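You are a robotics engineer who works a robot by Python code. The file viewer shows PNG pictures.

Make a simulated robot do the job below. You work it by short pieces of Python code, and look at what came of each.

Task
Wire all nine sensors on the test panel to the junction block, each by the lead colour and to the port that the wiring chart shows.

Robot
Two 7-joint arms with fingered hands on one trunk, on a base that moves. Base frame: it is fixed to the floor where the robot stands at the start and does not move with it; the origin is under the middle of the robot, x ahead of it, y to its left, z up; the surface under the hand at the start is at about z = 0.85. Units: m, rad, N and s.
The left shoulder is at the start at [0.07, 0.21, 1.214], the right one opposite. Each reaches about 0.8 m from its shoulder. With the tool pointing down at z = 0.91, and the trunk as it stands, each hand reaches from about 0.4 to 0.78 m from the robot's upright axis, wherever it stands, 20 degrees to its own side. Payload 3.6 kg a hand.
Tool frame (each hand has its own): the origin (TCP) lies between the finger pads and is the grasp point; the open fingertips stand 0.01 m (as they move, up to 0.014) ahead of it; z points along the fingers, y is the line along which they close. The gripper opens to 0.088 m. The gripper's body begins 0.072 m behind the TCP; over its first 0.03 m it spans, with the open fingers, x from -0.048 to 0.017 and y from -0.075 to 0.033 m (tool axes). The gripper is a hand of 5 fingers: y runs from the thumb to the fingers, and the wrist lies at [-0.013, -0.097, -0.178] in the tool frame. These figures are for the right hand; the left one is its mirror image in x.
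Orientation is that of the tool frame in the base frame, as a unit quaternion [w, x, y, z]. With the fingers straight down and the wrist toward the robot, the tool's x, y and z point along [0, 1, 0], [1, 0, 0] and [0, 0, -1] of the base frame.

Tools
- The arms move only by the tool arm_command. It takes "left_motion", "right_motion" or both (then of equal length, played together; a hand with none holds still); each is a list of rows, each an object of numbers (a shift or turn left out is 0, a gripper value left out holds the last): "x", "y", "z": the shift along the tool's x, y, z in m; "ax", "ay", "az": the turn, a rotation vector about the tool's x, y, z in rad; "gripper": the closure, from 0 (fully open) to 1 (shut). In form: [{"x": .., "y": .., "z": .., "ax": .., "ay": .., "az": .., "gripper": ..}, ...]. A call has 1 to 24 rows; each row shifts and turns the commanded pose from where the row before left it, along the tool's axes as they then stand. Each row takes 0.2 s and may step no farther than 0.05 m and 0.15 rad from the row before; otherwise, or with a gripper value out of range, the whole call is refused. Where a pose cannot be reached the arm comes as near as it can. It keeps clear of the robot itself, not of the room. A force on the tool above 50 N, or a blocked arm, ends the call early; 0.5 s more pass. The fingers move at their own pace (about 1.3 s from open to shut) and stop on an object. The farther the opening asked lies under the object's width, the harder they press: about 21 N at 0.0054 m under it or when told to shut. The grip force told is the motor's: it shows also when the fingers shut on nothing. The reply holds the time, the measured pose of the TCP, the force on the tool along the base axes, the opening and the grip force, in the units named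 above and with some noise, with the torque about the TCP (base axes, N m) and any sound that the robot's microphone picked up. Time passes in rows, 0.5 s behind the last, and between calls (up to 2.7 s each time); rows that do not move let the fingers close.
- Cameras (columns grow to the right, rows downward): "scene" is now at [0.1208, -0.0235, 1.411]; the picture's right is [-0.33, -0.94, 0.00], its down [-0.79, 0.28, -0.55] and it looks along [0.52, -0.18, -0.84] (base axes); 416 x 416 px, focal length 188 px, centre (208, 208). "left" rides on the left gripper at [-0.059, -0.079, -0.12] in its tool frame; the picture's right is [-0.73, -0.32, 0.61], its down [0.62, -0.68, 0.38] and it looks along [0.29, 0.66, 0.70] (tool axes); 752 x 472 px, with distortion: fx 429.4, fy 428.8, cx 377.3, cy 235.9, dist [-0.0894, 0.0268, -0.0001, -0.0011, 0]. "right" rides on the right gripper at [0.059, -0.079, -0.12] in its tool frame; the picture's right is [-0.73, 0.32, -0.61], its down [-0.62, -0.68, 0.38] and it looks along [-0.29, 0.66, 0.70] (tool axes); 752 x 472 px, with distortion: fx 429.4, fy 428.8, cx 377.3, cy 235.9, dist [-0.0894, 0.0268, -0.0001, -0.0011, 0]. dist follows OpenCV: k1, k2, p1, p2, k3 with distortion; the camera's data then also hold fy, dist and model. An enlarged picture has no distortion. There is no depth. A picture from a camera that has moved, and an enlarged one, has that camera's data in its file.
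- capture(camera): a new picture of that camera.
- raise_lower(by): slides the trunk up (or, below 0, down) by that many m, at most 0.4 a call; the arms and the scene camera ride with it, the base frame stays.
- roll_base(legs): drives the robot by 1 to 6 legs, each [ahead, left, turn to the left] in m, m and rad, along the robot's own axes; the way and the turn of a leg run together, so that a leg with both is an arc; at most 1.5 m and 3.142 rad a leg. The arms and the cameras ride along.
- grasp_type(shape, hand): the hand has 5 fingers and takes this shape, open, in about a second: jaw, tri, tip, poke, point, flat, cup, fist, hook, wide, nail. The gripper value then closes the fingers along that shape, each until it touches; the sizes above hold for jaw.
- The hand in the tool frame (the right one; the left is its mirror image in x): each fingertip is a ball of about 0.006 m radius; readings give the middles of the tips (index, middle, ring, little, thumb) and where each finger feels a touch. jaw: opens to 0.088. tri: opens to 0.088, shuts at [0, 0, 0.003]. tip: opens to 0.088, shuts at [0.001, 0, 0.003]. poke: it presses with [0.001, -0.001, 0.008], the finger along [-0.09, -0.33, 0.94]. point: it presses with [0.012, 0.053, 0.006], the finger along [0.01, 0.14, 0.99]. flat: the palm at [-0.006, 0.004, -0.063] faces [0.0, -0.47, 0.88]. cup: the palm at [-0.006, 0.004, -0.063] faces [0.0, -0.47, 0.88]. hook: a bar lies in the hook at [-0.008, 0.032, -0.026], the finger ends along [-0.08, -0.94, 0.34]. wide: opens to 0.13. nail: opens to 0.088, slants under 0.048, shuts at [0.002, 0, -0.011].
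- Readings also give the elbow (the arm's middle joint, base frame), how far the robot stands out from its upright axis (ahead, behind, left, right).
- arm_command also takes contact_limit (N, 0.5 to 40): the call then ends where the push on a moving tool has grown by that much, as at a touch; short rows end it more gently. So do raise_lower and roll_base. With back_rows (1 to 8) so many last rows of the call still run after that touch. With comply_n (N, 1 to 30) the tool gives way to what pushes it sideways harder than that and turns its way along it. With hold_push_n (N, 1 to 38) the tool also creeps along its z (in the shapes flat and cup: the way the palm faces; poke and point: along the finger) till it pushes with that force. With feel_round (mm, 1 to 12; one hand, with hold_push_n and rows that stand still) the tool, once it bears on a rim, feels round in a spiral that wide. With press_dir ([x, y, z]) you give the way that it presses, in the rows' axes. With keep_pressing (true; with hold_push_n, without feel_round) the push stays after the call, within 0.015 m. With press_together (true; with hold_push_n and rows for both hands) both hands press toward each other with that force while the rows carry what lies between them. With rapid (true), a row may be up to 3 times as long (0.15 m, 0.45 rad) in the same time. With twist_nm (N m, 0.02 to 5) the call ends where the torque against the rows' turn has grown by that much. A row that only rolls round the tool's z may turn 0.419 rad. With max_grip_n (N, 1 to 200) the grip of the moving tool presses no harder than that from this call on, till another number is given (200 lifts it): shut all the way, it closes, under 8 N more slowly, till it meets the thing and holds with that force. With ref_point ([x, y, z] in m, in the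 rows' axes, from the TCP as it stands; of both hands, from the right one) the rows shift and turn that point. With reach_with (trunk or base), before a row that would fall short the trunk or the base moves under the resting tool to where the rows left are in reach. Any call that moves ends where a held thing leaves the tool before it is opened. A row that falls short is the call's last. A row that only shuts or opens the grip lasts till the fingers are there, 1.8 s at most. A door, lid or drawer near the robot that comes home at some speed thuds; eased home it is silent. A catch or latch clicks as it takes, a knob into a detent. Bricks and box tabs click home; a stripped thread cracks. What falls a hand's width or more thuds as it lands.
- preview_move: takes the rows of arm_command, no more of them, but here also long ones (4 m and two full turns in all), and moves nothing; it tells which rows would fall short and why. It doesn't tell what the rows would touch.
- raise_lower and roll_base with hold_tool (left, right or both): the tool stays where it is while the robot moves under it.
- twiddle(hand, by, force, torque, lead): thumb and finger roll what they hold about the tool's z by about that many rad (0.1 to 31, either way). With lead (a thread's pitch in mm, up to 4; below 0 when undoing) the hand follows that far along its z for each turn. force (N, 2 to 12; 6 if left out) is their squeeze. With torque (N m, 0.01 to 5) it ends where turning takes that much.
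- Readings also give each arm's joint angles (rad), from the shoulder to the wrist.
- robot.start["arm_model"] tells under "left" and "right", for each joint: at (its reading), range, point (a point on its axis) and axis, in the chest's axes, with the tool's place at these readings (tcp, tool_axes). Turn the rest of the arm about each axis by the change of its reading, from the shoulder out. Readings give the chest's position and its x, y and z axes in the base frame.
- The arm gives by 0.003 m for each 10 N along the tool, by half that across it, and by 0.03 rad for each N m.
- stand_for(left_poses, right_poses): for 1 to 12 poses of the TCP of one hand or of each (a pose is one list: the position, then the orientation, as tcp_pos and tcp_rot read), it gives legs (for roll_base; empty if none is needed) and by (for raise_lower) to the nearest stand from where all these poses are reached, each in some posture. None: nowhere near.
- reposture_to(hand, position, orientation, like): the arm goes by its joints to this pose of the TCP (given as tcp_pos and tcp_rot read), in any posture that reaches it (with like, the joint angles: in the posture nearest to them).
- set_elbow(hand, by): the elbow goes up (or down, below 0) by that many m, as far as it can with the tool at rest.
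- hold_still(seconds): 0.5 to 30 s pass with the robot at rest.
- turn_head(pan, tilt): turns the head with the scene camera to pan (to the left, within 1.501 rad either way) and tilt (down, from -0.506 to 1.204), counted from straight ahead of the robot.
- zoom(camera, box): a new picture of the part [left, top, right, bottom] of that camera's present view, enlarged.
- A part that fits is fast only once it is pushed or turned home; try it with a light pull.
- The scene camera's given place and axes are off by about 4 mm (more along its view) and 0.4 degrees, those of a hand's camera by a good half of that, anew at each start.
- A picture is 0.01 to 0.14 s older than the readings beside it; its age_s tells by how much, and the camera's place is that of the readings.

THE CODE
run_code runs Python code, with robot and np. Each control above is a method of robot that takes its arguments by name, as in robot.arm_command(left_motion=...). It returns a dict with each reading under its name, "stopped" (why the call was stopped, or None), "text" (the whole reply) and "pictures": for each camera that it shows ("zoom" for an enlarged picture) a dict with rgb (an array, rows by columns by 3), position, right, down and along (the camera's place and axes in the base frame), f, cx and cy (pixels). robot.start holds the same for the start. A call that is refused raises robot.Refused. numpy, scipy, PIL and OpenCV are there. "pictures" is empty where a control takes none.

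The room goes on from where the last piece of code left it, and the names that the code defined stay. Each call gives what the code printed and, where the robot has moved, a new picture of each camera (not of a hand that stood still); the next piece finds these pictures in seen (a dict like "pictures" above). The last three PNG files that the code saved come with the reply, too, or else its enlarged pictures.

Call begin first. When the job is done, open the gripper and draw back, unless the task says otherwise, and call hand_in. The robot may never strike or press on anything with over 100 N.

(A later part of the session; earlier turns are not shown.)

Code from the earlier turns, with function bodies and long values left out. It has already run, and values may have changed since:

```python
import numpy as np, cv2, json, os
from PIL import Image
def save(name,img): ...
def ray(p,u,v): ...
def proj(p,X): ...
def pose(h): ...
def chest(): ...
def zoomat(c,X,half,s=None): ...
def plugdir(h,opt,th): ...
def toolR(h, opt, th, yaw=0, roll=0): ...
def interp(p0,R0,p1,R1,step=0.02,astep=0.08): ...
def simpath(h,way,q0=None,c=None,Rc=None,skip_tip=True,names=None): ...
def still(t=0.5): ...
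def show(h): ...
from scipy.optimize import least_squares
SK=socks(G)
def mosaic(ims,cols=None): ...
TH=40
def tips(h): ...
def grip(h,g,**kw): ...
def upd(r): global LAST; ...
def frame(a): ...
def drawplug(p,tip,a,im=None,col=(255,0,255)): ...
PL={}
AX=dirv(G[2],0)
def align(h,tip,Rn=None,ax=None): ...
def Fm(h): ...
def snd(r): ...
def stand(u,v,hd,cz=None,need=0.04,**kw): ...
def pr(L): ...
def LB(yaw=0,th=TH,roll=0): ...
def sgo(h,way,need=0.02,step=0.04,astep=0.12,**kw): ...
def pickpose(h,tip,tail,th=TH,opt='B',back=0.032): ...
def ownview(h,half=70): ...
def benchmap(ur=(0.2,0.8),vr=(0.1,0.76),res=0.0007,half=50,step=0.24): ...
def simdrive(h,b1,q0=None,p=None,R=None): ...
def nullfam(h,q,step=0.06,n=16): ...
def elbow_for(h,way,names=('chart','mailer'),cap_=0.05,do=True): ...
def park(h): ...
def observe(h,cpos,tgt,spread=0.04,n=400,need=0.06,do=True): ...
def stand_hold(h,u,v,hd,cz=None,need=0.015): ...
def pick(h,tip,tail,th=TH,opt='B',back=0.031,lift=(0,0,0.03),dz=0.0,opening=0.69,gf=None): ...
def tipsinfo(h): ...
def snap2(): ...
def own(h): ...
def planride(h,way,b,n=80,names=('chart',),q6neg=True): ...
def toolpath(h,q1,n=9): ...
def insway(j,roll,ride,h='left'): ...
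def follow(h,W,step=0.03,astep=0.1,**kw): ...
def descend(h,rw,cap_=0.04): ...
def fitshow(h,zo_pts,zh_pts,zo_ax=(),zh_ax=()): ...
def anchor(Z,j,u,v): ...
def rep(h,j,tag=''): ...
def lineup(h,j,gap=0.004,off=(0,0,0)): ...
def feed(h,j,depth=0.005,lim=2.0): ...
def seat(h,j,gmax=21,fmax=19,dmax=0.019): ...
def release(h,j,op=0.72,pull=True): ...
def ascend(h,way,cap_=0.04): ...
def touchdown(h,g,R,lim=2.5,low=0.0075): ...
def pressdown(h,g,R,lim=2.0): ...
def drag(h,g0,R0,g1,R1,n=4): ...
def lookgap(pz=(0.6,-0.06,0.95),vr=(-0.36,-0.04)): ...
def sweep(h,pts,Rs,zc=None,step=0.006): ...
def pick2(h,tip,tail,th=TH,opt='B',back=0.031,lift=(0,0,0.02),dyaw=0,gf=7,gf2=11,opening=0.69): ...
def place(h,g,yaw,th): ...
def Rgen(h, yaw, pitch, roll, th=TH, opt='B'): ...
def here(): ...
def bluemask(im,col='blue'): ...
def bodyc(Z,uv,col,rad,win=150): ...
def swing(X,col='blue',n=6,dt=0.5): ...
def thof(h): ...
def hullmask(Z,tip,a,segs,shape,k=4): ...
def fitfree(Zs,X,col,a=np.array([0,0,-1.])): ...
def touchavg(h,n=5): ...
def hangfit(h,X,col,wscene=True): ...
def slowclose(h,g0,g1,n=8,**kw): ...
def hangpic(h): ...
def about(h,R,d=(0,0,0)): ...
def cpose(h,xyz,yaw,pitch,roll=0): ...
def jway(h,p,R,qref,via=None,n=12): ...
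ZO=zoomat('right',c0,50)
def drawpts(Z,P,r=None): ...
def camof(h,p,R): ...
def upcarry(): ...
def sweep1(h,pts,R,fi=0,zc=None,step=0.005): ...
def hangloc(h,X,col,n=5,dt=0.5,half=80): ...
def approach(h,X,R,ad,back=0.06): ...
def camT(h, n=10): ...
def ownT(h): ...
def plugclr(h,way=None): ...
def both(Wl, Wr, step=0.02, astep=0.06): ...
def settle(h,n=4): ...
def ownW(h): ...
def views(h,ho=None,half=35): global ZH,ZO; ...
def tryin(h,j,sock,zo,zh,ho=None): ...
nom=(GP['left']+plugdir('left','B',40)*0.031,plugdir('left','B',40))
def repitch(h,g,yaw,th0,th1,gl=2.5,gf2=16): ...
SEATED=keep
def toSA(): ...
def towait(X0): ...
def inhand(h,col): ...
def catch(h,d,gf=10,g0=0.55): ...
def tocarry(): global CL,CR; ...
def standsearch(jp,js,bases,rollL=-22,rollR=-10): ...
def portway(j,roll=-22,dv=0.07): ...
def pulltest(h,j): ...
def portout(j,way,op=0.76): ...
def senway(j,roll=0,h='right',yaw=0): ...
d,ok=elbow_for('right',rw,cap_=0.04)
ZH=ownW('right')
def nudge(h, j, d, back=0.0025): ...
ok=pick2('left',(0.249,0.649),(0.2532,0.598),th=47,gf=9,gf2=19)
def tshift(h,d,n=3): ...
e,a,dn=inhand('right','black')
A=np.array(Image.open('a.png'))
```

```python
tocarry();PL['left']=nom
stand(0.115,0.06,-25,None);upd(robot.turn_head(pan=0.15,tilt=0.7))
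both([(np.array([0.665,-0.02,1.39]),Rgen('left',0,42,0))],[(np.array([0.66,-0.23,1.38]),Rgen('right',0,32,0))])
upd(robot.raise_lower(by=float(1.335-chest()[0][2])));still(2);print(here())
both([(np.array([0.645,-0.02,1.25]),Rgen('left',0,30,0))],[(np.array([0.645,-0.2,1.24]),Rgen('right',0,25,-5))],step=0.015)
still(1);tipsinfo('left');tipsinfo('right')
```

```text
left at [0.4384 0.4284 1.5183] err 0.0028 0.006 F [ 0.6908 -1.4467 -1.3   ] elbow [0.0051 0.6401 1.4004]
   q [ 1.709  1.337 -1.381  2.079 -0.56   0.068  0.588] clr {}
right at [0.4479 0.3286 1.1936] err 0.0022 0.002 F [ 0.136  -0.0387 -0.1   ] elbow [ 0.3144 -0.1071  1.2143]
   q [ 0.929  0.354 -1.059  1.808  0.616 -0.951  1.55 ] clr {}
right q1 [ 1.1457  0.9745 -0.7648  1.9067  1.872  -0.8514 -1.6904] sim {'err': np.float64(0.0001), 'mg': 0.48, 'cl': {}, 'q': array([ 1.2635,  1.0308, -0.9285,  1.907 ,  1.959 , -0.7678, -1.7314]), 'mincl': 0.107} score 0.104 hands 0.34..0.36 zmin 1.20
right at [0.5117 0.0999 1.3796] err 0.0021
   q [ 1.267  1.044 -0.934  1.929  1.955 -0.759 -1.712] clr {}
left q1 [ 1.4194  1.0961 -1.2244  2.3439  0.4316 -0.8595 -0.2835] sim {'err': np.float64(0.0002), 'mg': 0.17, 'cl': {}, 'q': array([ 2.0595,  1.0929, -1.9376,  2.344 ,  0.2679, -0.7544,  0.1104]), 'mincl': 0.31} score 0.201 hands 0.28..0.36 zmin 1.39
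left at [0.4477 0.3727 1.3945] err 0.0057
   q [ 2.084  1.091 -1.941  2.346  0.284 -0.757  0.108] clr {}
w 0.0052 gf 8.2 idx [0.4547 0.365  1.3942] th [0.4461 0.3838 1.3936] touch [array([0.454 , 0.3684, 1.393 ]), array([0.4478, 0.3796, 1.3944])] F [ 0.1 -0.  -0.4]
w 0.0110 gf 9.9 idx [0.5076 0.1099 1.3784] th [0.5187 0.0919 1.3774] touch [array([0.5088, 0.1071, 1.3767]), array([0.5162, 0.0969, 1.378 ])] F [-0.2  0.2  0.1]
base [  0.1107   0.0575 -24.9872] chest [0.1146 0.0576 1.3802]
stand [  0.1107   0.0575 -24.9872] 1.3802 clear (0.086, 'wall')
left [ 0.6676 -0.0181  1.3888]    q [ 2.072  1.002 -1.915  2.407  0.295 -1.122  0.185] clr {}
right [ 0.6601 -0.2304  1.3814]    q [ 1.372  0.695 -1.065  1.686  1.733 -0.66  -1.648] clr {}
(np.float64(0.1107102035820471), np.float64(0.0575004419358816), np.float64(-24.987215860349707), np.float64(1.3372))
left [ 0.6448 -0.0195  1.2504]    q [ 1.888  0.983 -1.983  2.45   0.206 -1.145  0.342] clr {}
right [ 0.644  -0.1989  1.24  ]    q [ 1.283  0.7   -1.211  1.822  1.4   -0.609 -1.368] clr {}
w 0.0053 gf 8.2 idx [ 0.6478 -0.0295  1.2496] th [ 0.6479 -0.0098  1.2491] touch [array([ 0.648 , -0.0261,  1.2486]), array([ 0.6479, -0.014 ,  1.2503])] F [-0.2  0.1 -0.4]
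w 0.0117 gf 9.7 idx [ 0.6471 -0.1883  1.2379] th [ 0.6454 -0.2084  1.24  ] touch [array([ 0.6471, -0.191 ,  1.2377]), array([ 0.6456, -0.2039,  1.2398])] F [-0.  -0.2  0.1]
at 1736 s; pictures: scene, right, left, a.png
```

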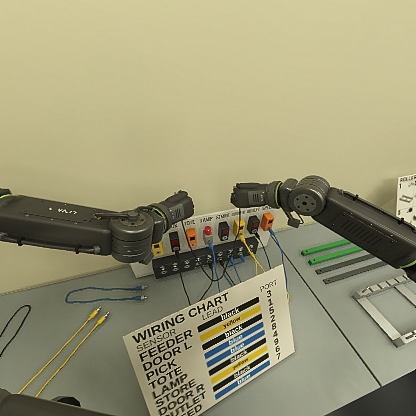

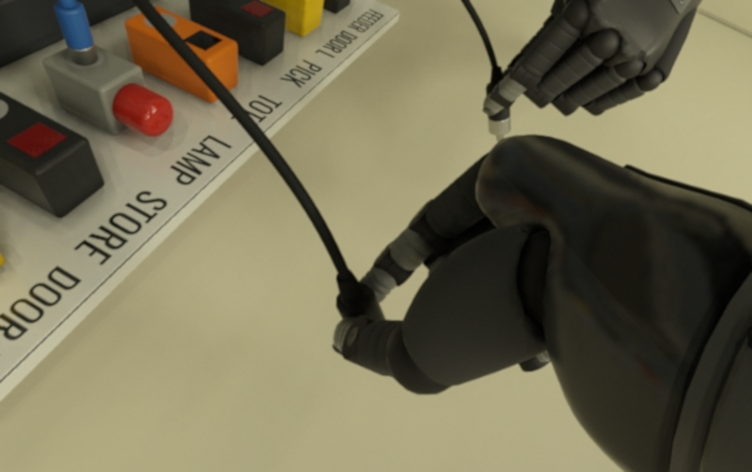

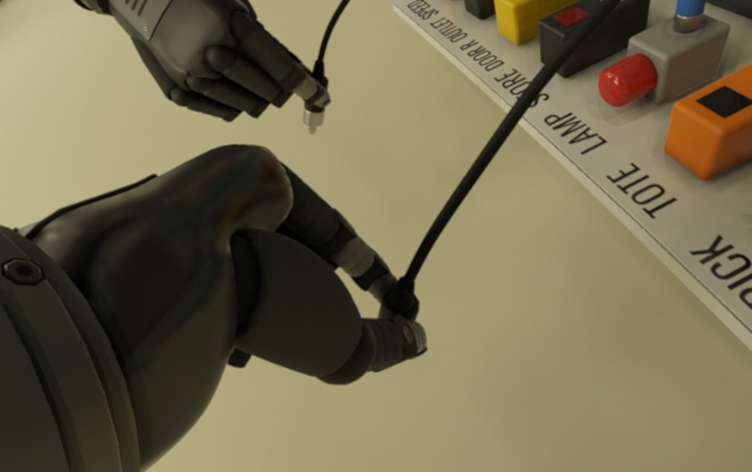

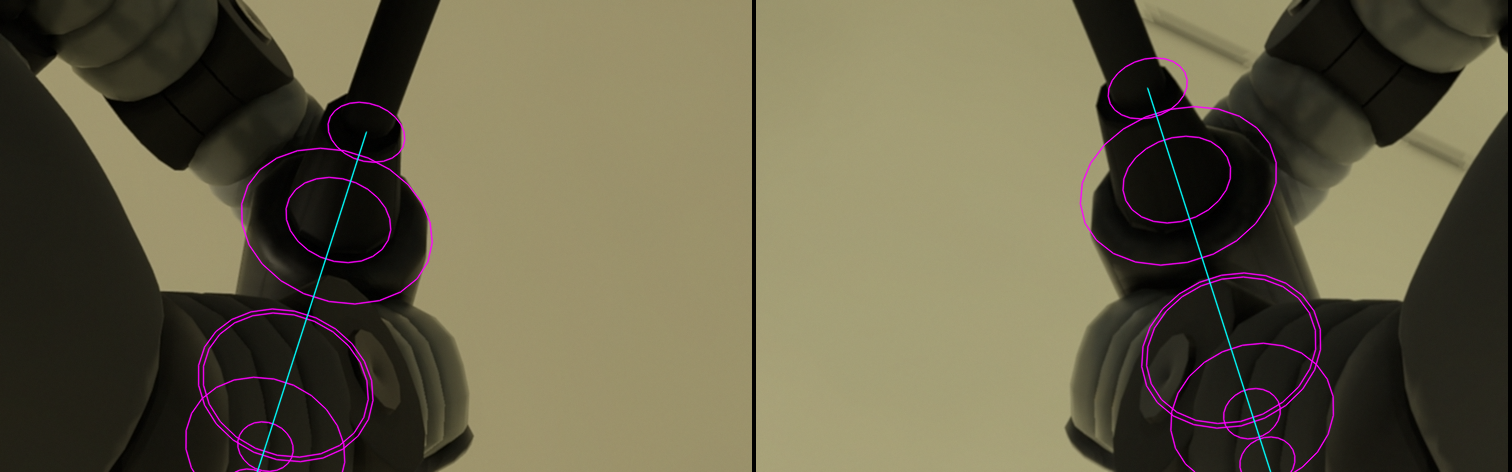

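```python
for roll in(-18,-12,-6,0):
    wayR=senway(5,roll);print(roll,simpath('right',wayR[::-1])['cl'],plugclr('right',wayR))
wayR=senway(5,-11);rw=wayR[::-1]
both([(np.array([0.625,-0.02,1.16]),Rgen('left',0,10,0))],[(np.array([0.625,-0.187,1.15]),Rgen('right',0,5,-10))],step=0.015)
PLO=(np.array([0.615,-0.015,1.12]),LB(0,40,0));print(proj(camof('left',*PLO),SK[5]))
elbow_for('left',[PLO]);sgo('left',[PLO],step=0.02,astep=0.06)
d,ok=elbow_for('right',rw,cap_=0.04);assert ok and d>0.015
sgo('right',rw[1:3],need=0.012,step=0.012,astep=0.05);tipsinfo('right')
views('right',half=32)
```

```text
-18 {'chart': -0.0, 'panel': 0.054, 'sens': 0.012} {6: (0.028, 3), 4: (0.011, 2)}
-12 {'chart': -0.003, 'panel': 0.054, 'sens': 0.012} {6: (0.025, 3), 4: (0.014, 2)}
-6 {'chart': -0.002, 'panel': 0.054, 'sens': 0.012} {6: (0.021, 3), 4: (0.017, 2)}
0 {'chart': -0.001, 'panel': 0.054, 'sens': 0.012} {6: (0.017, 3), 4: (0.02, 2)}
left [ 0.6239 -0.0211  1.1577]    q [ 1.773  0.976 -2.007  2.388  0.349 -0.997  0.45 ] clr {}
right [ 0.6275 -0.1885  1.1492]    q [ 1.318  0.616 -1.351  1.737  1.428 -0.822 -1.262] clr {}
[414.4125 168.8153]
elbow: now d 0.065 mg 0.16 ok True; best dz 0.000 d 0.065 mg 0.16 ok True
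left at [ 0.6164 -0.0142  1.1216] err 0.0023 0.009 F [-0.0577 -0.7188 -0.2   ] elbow [0.5382 0.3572 1.3566]
   q [ 1.745  0.988 -2.042  2.337  0.447 -0.887  0.469] clr {'chart': (0.066, 31), 'sens': (0.067, 16)}
elbow: now d -0.002 mg 0.53 ok True; best dz 0.000 d -0.002 mg 0.53 ok True
Traceback (most recent call last):
  File "code217", line 7, in <module>
    d,ok=elbow_for('right',rw,cap_=0.04);assert ok and d>0.015
                                                ^^^^^^^^^^^^^^
AssertionError
at 1739 s; pictures: scene, right, left
```

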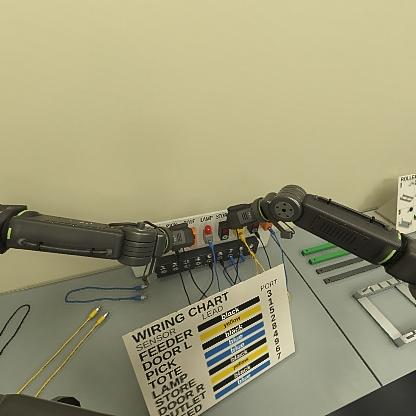

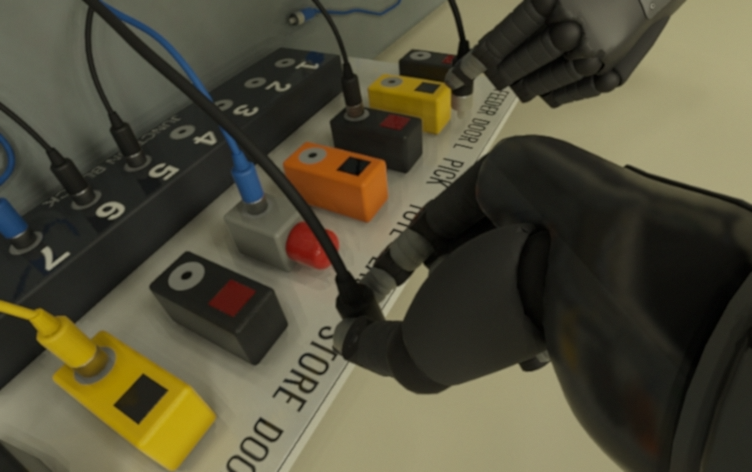

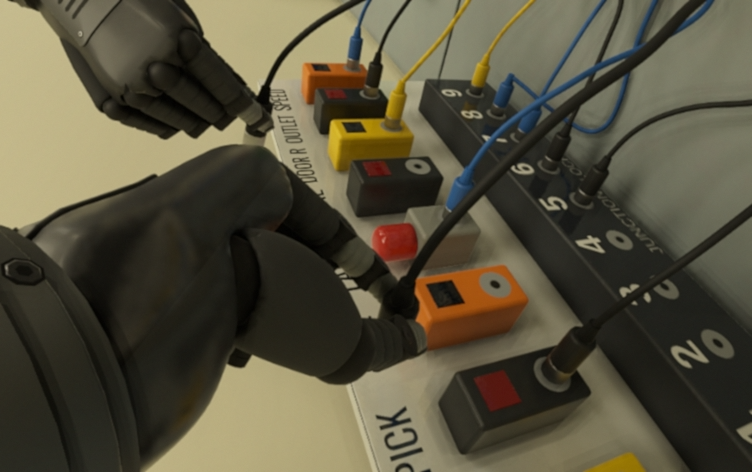

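```python
def senway2(j,roll,yaw):
    s=SK[j];R=toolR('right','B',40,0,roll);Ry=toolR('right','B',40,yaw,roll)
    return [(s-[0.021,0,-0.002],R),(s-[0.043,0,-0.002],R),(s+[-0.045,-0.006,0.004],Ry),(s+[-0.047,-0.008,0.06],Ry),(s+[-0.05,-0.008,0.12],Ry)]
for roll,yaw in((-5,15),(0,15),(0,22),(5,18)):
    wayR=senway2(5,roll,yaw);rw=wayR[::-1];print(roll,yaw,[simpath('right',rw[:i+1],names=['chart'])['mincl'] for i in range(5)],simpath('right',rw[:4])['cl'],plugclr('right',wayR))
```

```text
-5 15 [0.075, 0.05, 0.04, 0.009, 0.009] {'chart': 0.009, 'sens': 0.034} {6: (0.016, 3), 4: (0.017, 2)}
0 15 [0.073, 0.051, 0.045, 0.014, 0.014] {'chart': 0.014, 'sens': 0.034} {6: (0.013, 3), 4: (0.02, 2)}
0 22 [0.074, 0.068, 0.049, 0.014, 0.014] {'chart': 0.014, 'sens': 0.034} {6: (0.011, 3), 4: (0.02, 2)}
5 18 [0.073, 0.06, 0.048, 0.019, 0.019] {'chart': 0.019, 'sens': 0.034} {6: (0.009, 3), 4: (0.023, 2)}
at 1739 s; pictures: none, as the robot has not moved
```

```python
wayR=senway2(5,3,15);wayR[1]=(SK[5]-[0.040,0,-0.002],wayR[1][1]);rw=wayR[::-1]
d,ok=elbow_for('right',rw,cap_=0.04);assert ok and d>0.015
sgo('right',rw[:3],need=0.015,step=0.012,astep=0.05);tipsinfo('right')
sgo('right',[rw[3]],need=0.015,step=0.004,astep=0.03);tipsinfo('right')
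views('right',half=32)
```

```text
elbow: now d 0.019 mg 0.36 ok True; best dz 0.000 d 0.019 mg 0.36 ok True
right at [ 0.624  -0.1919  1.1444] err 0.0022 0.007 F [-0.0387 -0.136   0.4   ] elbow [ 0.2677 -0.3995  1.249 ]
right at [ 0.6282 -0.1937  1.0836] err 0.0014 0.004 F [-0.3883 -0.3305 -0.1   ] elbow [ 0.2666 -0.3846  1.2259]
right at [ 0.6317 -0.1899  1.0291] err 0.0015 0.006 F [-0.117   0.6215 -0.5   ] elbow [ 0.2685 -0.3687  1.2008]
   q [ 1.042  0.464 -1.225  1.244  1.95  -0.972 -2.082] clr {'chart': (0.046, 13), 'sens': (0.034, 17)}
w 0.0116 gf 9.5 idx [ 0.6307 -0.1789  1.0273] th [ 0.6362 -0.1986  1.0274] touch [array([ 0.6319, -0.1811,  1.0265]), array([ 0.6351, -0.1944,  1.028 ])] F [-0.  -0.2  0.1]
right at [ 0.6364 -0.185   1.0253] err 0.0009 0.003 F [-1.1845 -0.5449  0.3   ] elbow [ 0.2536 -0.3821  1.2049]
   q [ 1.031  0.527 -1.297  1.429  1.735 -0.686 -1.696] clr {'chart': (0.02, 31), 'sens': (0.031, 24)}
w 0.0109 gf 10.0 idx [ 0.6383 -0.1741  1.0235] th [ 0.6382 -0.1945  1.0241] touch [array([ 0.6379, -0.1774,  1.0235]), array([ 0.6381, -0.1905,  1.0234])] F [-0.  -0.2  0.1]
pred ZO tip [372.2612 241.6718] collar [388.3859 181.4323] ZH exit [1147.1543   87.4477] base [1176.2407  178.2551]
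at 1749 s; pictures: scene, right, a.png
```

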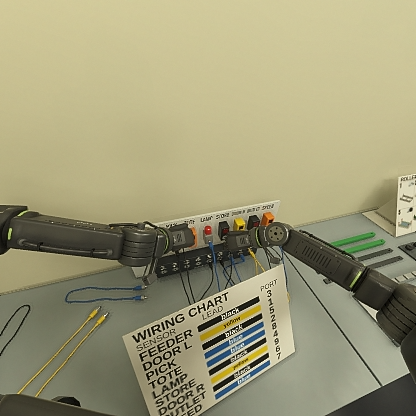

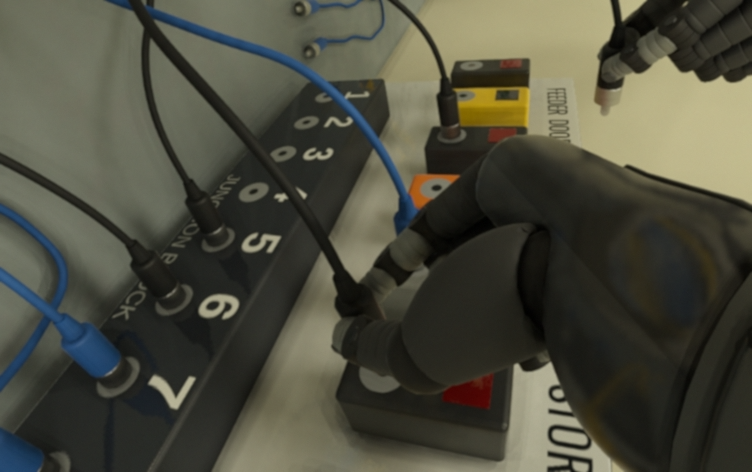

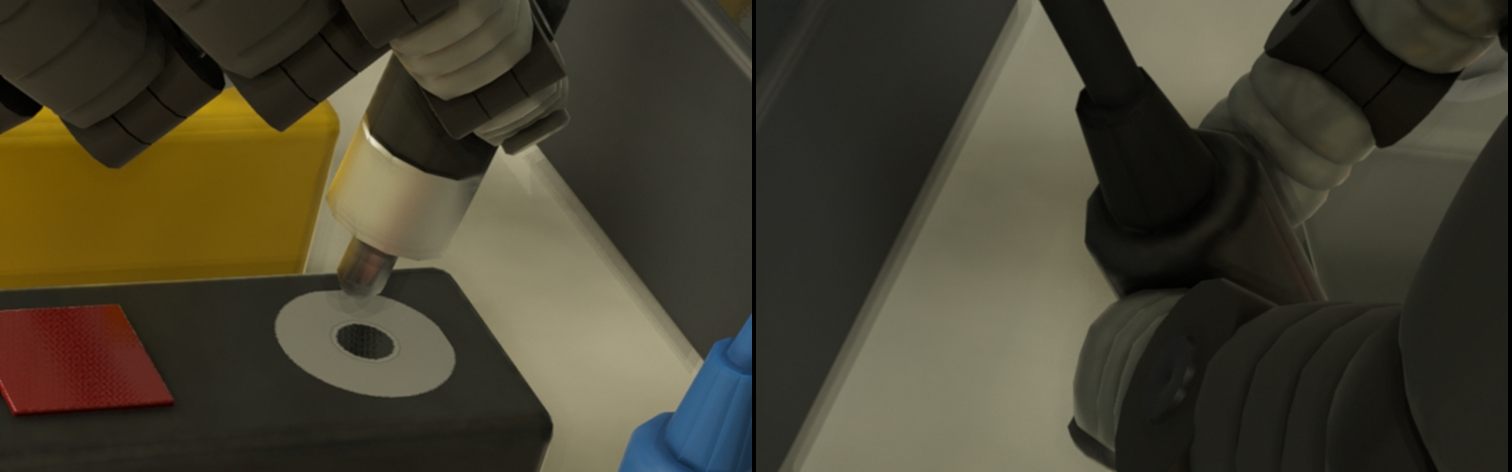

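```python
anchor(ZO,5,365,342)
fitshow('right',[(361,275,0.0025),(387,224,0.010),(422,148,0.0195)],[(1113,91,0.051),(1172,205,0.041)]);thof('right')
```

```text
anchor px [15.9663 20.7858] mm [1.7786 2.3155]
tip [ 0.6723 -0.188   1.0249] yaw -4.3 pitch 5.8 grip behind tip 0.0345 off [-0.0001  0.0013  0.0018] cost 6.6 tool (array([-0.0274, -0.003 ,  0.0232]), array([-0.8265, -0.07  ,  0.5585]))
theta_eff 34.0, side -4.0
at 1749 s; pictures: a.png
```

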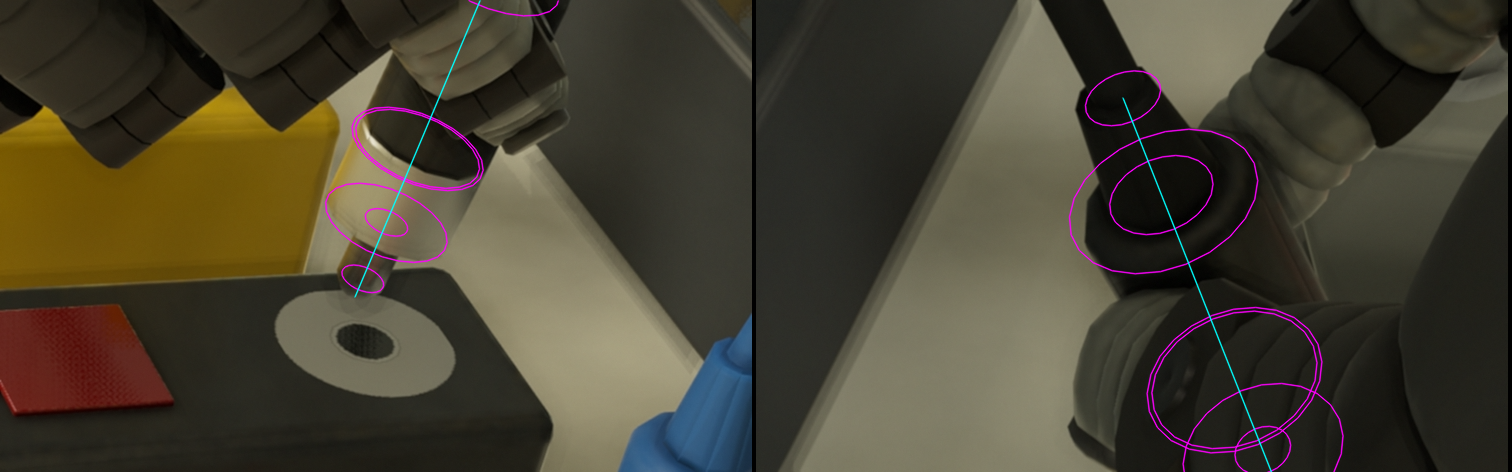

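```python
def fitplug2(h,zo,zh):
    p,R=pose(h);a0=R@plugdir(h,'B',TH);g=tips(h)[[0,4]].mean(0);b,c=frame(a0)
    yl=tips(h)[0]-tips(h)[4];yl/=np.linalg.norm(yl);yl=(yl+R[:,1])/2
    def un(x):
        a=a0+x[3]*b+x[4]*c;a/=np.linalg.norm(a);return g+a0*0.031+x[:3],a,x[5:8]
    def res(x):
        tip,a,off=un(x);r=[]
        for u,v,s in zo:
            o,d=ray(ZO,u,v);X=tip+off-a*s-o;X=X-d*(X@d);t=a-d*(a@d);t/=np.linalg.norm(t);n=np.cross(d,t);r+=[X@n/0.0002,X@t/0.0005]
        for u,v,s in zh:
            o,d=ray(ZH,u-756,v);X=tip-a*s-o;X=X-d*(X@d);t=a-d*(a@d);t/=np.linalg.norm(t);n=np.cross(d,t);r+=[X@n/0.0003,X@t/0.0006]
        X=g-tip;r+=list((X-a*(X@a))/0.0012);r+=[a@yl/0.035,(X@a+0.031)/0.004];r+=list(off/0.0017)
        return np.array(r)
    s=least_squares(res,np.zeros(8));tip,a,off=un(s.x);X=g-tip
    PL[h]=(R.T@(tip+off-p),R.T@a)
    print('tip',tip+off,'yaw %.1f pitch %.1f'%(np.degrees(np.arctan2(a[1],a[0])),np.degrees(np.arcsin(a[2]))),'grip %.4f'%(-X@a),'arm offset mm',np.round(off*1000,1),'cost %.1f'%s.cost);thof(h)
    save('a.png',mosaic([drawplug(ZO,tip+off,a),drawplug(ZH,tip,a)]))
fitplug2('right',[(361,275,0.0025),(387,224,0.010),(422,148,0.0195)],[(1111,90,0.051),(1170,203,0.041)])
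```

```text
tip [ 0.6711 -0.186   1.0265] yaw -2.3 pitch 10.0 grip 0.0342 arm offset mm [-0.6  0.4 -1.7] cost 4.5
theta_eff 29.9, side -1.7
at 1749 s; pictures: a.png
```

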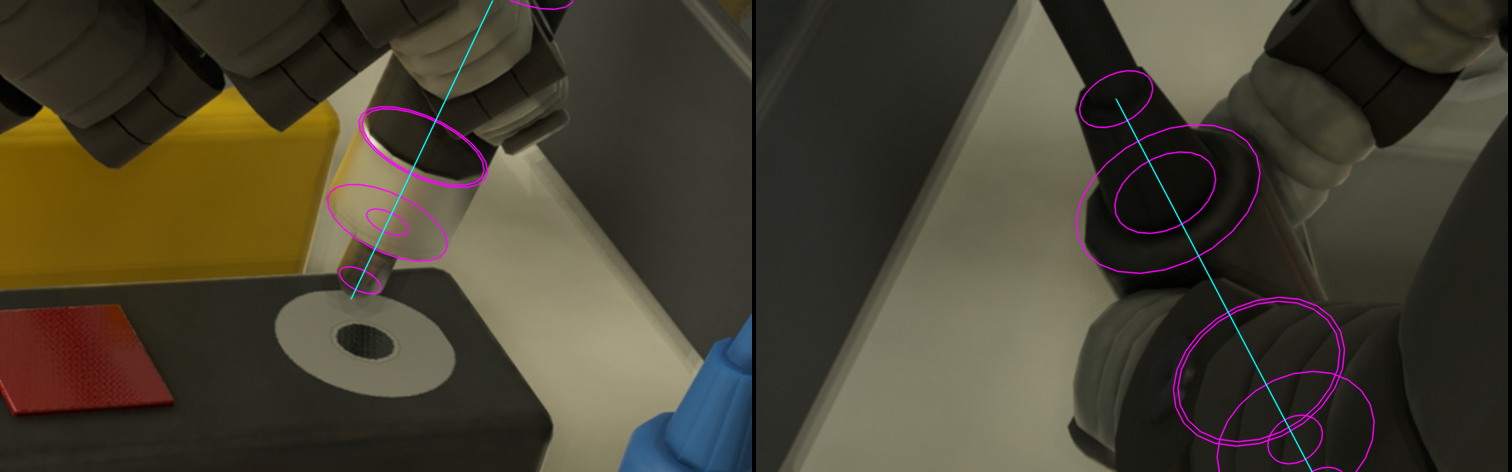

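```python
pA,RA=align('right',SK[5]-AX*0.004,pose('right')[1]);s=simpath('right',[(pA,RA),(pA+AX*0.016,RA)]);print(s['cl'],plugclr('right',[(pA+AX*0.016,RA)]))
def infeed(h,j,ho=None):
    o=ho or ('right' if h=='left' else 'left')
    lineup(h,j);Z1=zoomat(o,SK[j]-AX*0.008,30)
    feed(h,j,depth=0.004,lim=2.5);Z2=zoomat(o,SK[j]-AX*0.008,30)
    save('b.png',mosaic([Z1['rgb'],Z2['rgb']]))
if s['cl'].get('chart',1)>0.012: infeed('right',5);show('right')
```

```text
{'chart': 0.018, 'panel': 0.045, 'sens': 0.005} {6: (0.018, 3), 4: (0.026, 2)}
lined tip-sock [-4.1 -0.7  0.3] yaw -0.5 pit -0.0 F [0.2 0.3 0. ] w 0.0118 gf 10.5
STOPPED: stopped in row 11 (right hand): the force on the tool changed by as much as was asked; the commanded pose now lies on the row's line, as far along as the tool got
fed tip-sock [ 4.3 -0.3  0. ] yaw -0.5 pit -0.0 F [-0.9  0.6 -0.5] w 0.0119 gf 10.2
   q [ 1.11   0.421 -1.295  1.241  1.817 -0.899 -1.679] clr {'chart': (0.032, 31), 'panel': (0.053, 24), 'sens': (0.012, 24)}
at 1755 s; pictures: scene, right, b.png
```

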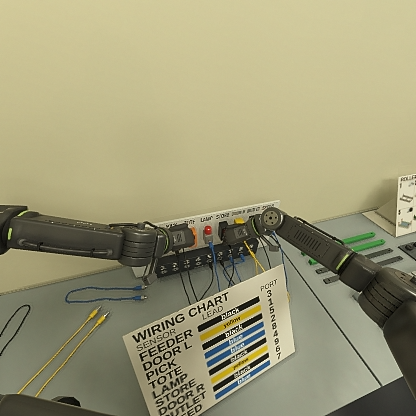

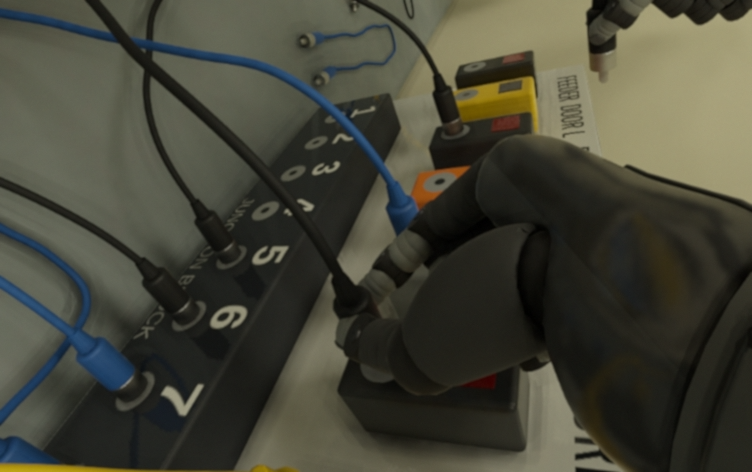

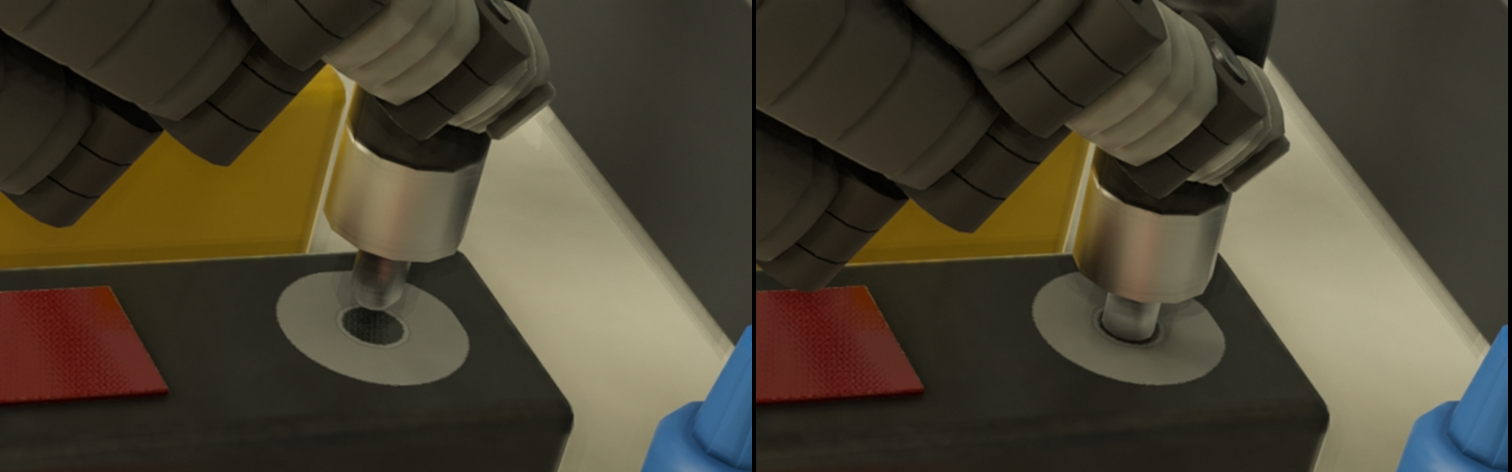

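```python
ok=seat('right',5);print(ok);Z1=zoomat('left',SK[5]-AX*0.008,35)
if ok:
    pulltest('right',5);SEATED[5]='black';print(snd(grip('right',0.75)))
    p,R=pose('right');W=[(p+[-0.005,0,0.022],R),(SK[5]+[-0.04,-0.008,0.05],toolR('right','B',34,15,0)),(SK[5]+[-0.048,-0.01,0.12],toolR('right','B',40,15,0)),(np.array([0.615,-0.225,1.15]),toolR('right','B',40,0,-5))]
    print(simpath('right',W)['cl'],plugclr('right',W))
    sgo('right',W,need=0.004,step=0.01,astep=0.05)
Z2=zoomat('left',SK[5]-AX*0.015,50);save('a.png',mosaic([Z1['rgb'],Z2['rgb']]));tipsinfo('left')
```

```text
[] tip-sock [ 4.8 -0.2 -0.2] yaw -0.4 pit -0.1 F [-3.1  0.4 -0. ] w 0.0095 gf 21.0
[] tip-sock [4.9 0.3 0.8] yaw -0.4 pit -0.1 F [-4.7  1.  -0.2] w 0.0096 gf 21.2
[] tip-sock [ 6.8 -0.1  0.2] yaw -0.3 pit -0.3 F [-6.   0.8  0.1] w 0.0096 gf 21.2
[] tip-sock [ 8.4  0.  -0.3] yaw -0.3 pit -0.3 F [-7.3  0.8  0.2] w 0.0098 gf 21.8
[] tip-sock [ 7.5  0.2 -0.4] yaw -0.3 pit -0.3 F [-8.2  0.2 -0.6] w 0.0098 gf 21.0
[] tip-sock [ 8.4  0.9 -1.3] yaw -0.3 pit -0.3 F [-10.    0.4   0.1] w 0.0092 gf 21.0
['heard: snap'] tip-sock [11.1  1.  -0.5] yaw -0.3 pit -0.3 F [-8.3  0.4  0.2] w 0.0092 gf 21.5
True
pull tip-sock [8.6 1.6 0.5] yaw -0.5 pit -0.0 F [ 1.8 -1.1 -0.4] w 0.0083 gf 20.8
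HOLDS
[]
{'chart': 0.032, 'panel': 0.052, 'sens': 0.017} {5: (0.017, 1)}
right at [ 0.6445 -0.1845  1.0501] err 0.0018 0.000 F [-0.0593  1.3403  0.    ] elbow [ 0.2838 -0.3686  1.2228]
right at [ 0.6379 -0.1939  1.0733] err 0.0024 0.009 F [-0.8342 -1.3799 -0.7   ] elbow [ 0.2865 -0.3714  1.2327]
right at [ 0.6279 -0.1941  1.1451] err 0.0012 0.005 F [-0.1748 -0.0973 -0.8   ] elbow [ 0.2713 -0.392   1.252 ]
right at [ 0.6136 -0.2249  1.1511] err 0.0018 0.002 F [-0.0585  0.3108  0.4   ] elbow [ 0.2357 -0.4217  1.2718]
   q [ 1.269  0.679 -1.26   1.667  1.644 -0.906 -1.424] clr {}
w 0.0051 gf 8.7 idx [ 0.6175 -0.0246  1.1156] th [ 0.6167 -0.0053  1.1166] touch [array([ 0.617 , -0.0224,  1.1163]), array([ 0.6163, -0.009 ,  1.1162])] F [-0.2 -0.1 -0.3]
at 1776 s; pictures: scene, right, a.png
```

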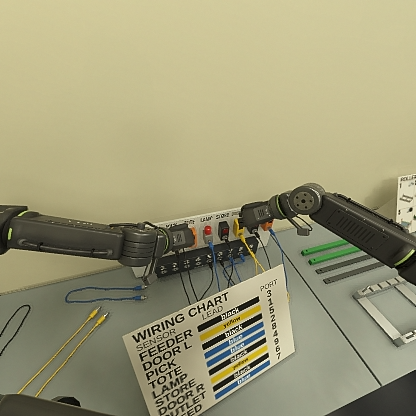

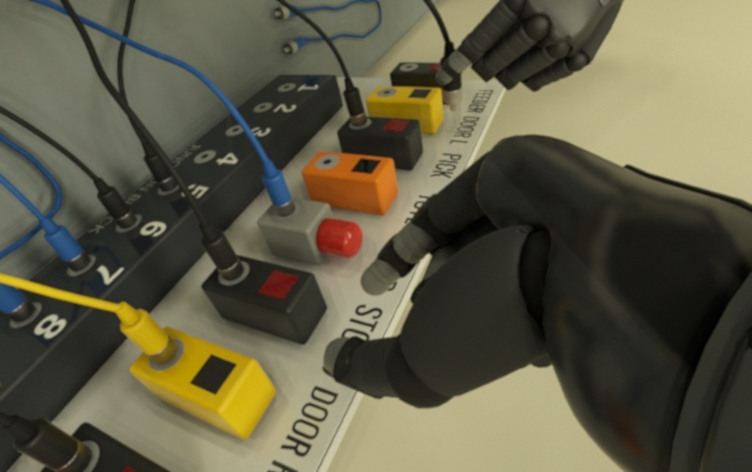

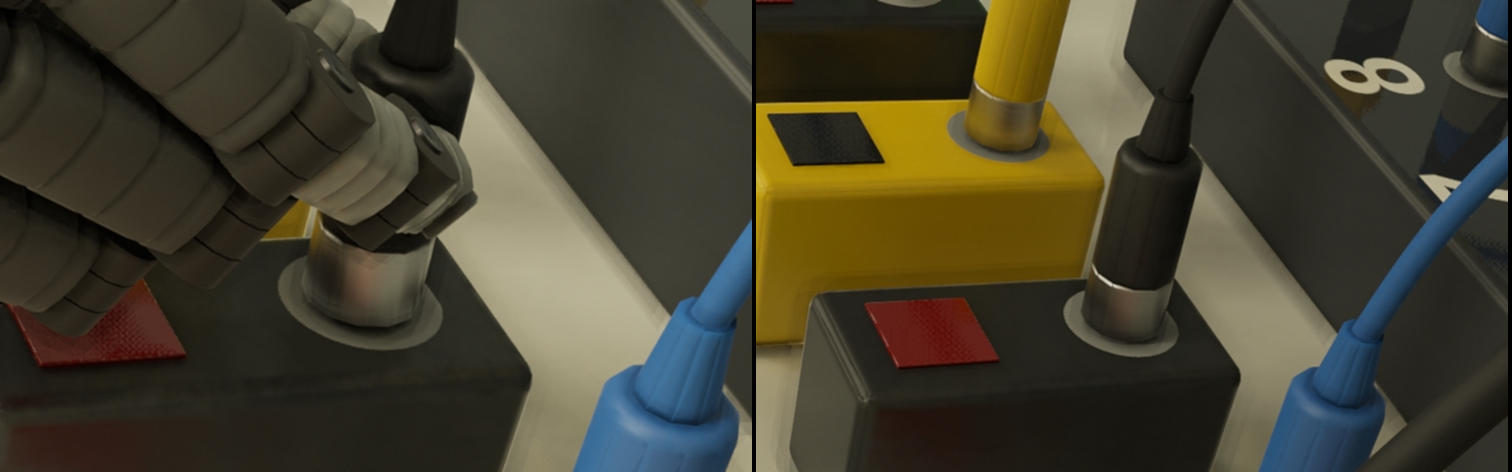

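```python
def portway2(j,roll=-22,dv=0.012):
    s=SK[j];R=LB(0,40,roll)
    return [(s-[0.021,0,-0.002],R),(s-[0.043,0,-0.002],R),(np.array([0.614,s[1]+dv*0.6,0.925]),R),(np.array([0.612,s[1]+dv,0.97]),R),(np.array([0.612,s[1]+dv,1.02]),LB(0,40,roll*0.7)),(np.array([0.612,s[1]+dv+0.005,1.09]),LB(0,40,-8))]
def dense(way): return [x for (a,A),(b,B) in zip(way[:-1],way[1:]) for x in interp(np.array(a),A,np.array(b),B,0.008,0.05)]
way=portway2(12);print(plugclr('left',dense(way)));rw=way[::-1]
for i in range(5):
    d,ok=elbow_for('left',rw[i:],cap_=0.04);assert ok and d>0.015
    sgo('left',[rw[i]],need=0.012,step=0.01,astep=0.05);still();tipsinfo('left');assert abs(Fm('left')).max()<3
views('left',half=38)
```

```text
{13: (0.019, 0), 2: (0.023, 14)}
elbow: now d 0.027 mg 0.23 ok True; best dz 0.000 d 0.027 mg 0.23 ok True
left at [ 0.6133 -0.0592  1.091 ] err 0.0017 0.003 F [ 0.3891 -0.699  -0.7   ] elbow [0.5491 0.3306 1.3168]
   q [ 1.525  0.89  -1.958  2.243  0.169 -0.86   0.668] clr {'chart': (0.033, 31), 'sens': (0.058, 17)}
w 0.0051 gf 8.6 idx [ 0.6148 -0.0699  1.0872] th [ 0.6141 -0.0506  1.0855] touch [array([ 0.6152, -0.0666,  1.0869]), array([ 0.6131, -0.054 ,  1.0874])] F [ 0.   0.1 -0.1]
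elbow: now d 0.028 mg 0.32 ok True; best dz 0.000 d 0.028 mg 0.32 ok True
left at [ 0.6113 -0.0658  1.0207] err 0.0015 0.006 F [0.5243 0.2918 0.    ] elbow [0.5387 0.3335 1.2541]
   q [ 1.23   0.874 -1.902  2.103 -0.262 -0.771  0.899] clr {'chart': (0.03, 15), 'sens': (0.056, 24)}
w 0.0051 gf 8.8 idx [ 0.6127 -0.0764  1.0186] th [ 0.612  -0.0576  1.0145] touch [array([ 0.6129, -0.074 ,  1.0188]), array([ 0.612 , -0.0614,  1.0166])] F [ 0.2  0.2 -0.2]
elbow: now d 0.028 mg 0.50 ok True; best dz 0.000 d 0.028 mg 0.50 ok True
left at [ 0.613  -0.0648  0.9694] err 0.0011 0.005 F [ 0.3198  0.8647 -0.1   ] elbow [0.5141 0.3354 1.2126]
   q [ 0.984  0.855 -1.805  1.929 -0.667 -0.667  1.178] clr {'chart': (0.043, 14), 'sens': (0.054, 24), 'block': (0.055, 17)}
w 0.0050 gf 8.5 idx [ 0.6142 -0.0758  0.9685] th [ 0.6143 -0.0568  0.9631] touch [array([ 0.6141, -0.0725,  0.9679]), array([ 0.614 , -0.0609,  0.9647])] F [ 0.2 -0.3  0.2]
elbow: now d 0.040 mg 0.68 ok True; best dz 0.009 d 0.040 mg 0.68 ok True
left at [ 0.6148 -0.0693  0.9254] err 0.0009 0.002 F [-0.408   0.1162 -0.2   ] elbow [0.5071 0.321  1.1832]
   q [ 0.869  0.784 -1.759  1.775 -0.817 -0.63   1.278] clr {'bench': (0.063, 17), 'chart': (0.05, 12), 'plate': (0.068, 31), 'sens': (0.057, 24), 'block': (0.051, 17)}
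w 0.0050 gf 8.5 idx [ 0.616  -0.0801  0.9245] th [ 0.615  -0.0607  0.9183] touch [array([ 0.6152, -0.0773,  0.9233]), array([ 0.6154, -0.0653,  0.9201])] F [ 0.3 -0.2  0.1]
elbow: now d 0.048 mg 0.83 ok True; best dz 0.000 d 0.048 mg 0.83 ok True
left at [ 0.6285 -0.0756  0.907 ] err 0.0018 0.008 F [ 0.1261  0.1846 -0.1   ] elbow [0.5059 0.3086 1.174 ]
   q [ 0.867  0.73  -1.763  1.662 -0.862 -0.597  1.36 ] clr {'bench': (0.044, 17), 'chart': (0.059, 12), 'plate': (0.055, 31), 'sens': (0.054, 24), 'block': (0.036, 24)}
w 0.0050 gf 8.6 idx [ 0.6277 -0.0883  0.9047] th [ 0.6265 -0.0689  0.8985] touch [array([ 0.6271, -0.0862,  0.9045]), array([ 0.627 , -0.0732,  0.9005])] F [-0.  -0.1  0.2]
pred ZO tip [384.4377 243.0352] collar [360.7207 197.9828] ZH exit [1121.9915  131.3768] base [1093.9556  218.7236]
at 1788 s; pictures: scene, left, a.png
```

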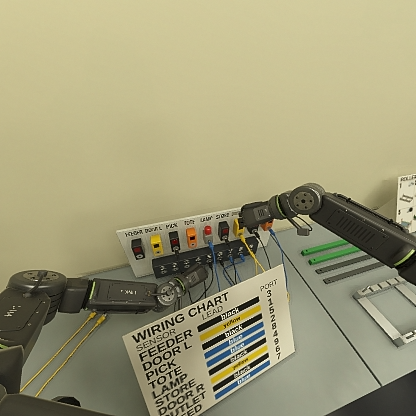

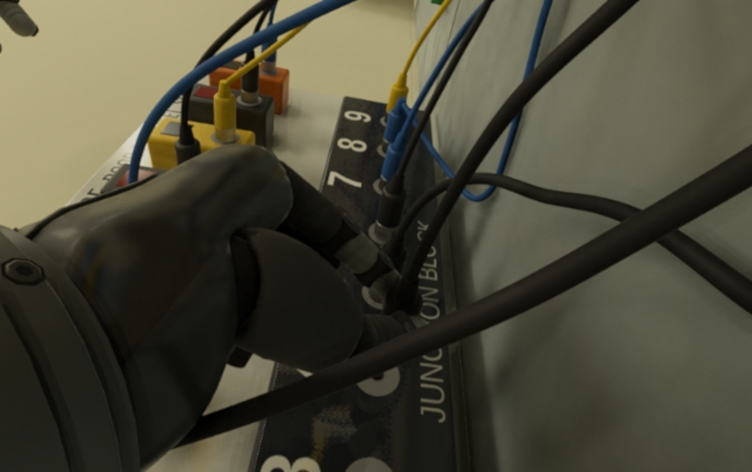

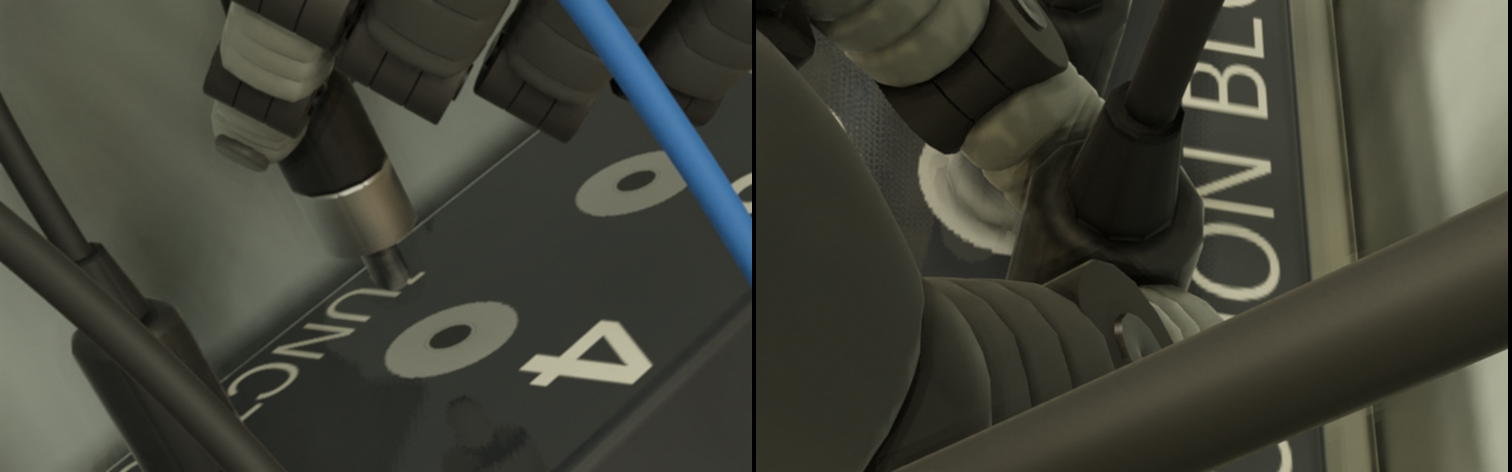

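```python
def tryin(h,j,sock,zo,zh):
    anchor(ZO,j,*sock);fitplug2(h,zo,zh);A=np.array(Image.open('a.png'))
    pA,RA=align(h,SK[j]-AX*0.004,pose(h)[1]);s=simpath(h,[(pA,RA),(pA+AX*0.016,RA)]);print(s['cl'],plugclr(h,[(pA+AX*0.016,RA)]))
    assert s['cl'].get('chart',1)>0.012
    infeed(h,j);save('a.png',A)
tryin('left',12,(451,340),[(392,273,0.0025),(368,226,0.010),(336,167,0.0195)],[(1145,108,0.051),(1116,210,0.041)])
```

```text
anchor px [8.8567 6.4605] mm [1.4679 1.0707]
tip [ 0.6617 -0.0789  0.9023] yaw 1.1 pitch -1.0 grip 0.0322 arm offset mm [ 2.4 -0.1  1.3] cost 3.1
theta_eff 40.3, side -1.0
{'bench': 0.054, 'plate': 0.055, 'sens': 0.041, 'block': 0.017} {13: (0.021, 0), 2: (0.019, 14)}
lined tip-sock [-4.1 -0.  -0. ] yaw -0.2 pit -0.1 F [ 0.   0.  -0.6] w 0.005 gf 8.5
STOPPED: stopped in row 11 (left hand): the force on the tool changed by as much as was asked; the commanded pose now lies on the row's line, as far along as the tool got
fed tip-sock [3.6 1.4 0. ] yaw -0.3 pit 0.0 F [-1.9 -0.8  0. ] w 0.0049 gf 16.6
at 1795 s; pictures: scene, left, b.png, a.png
```

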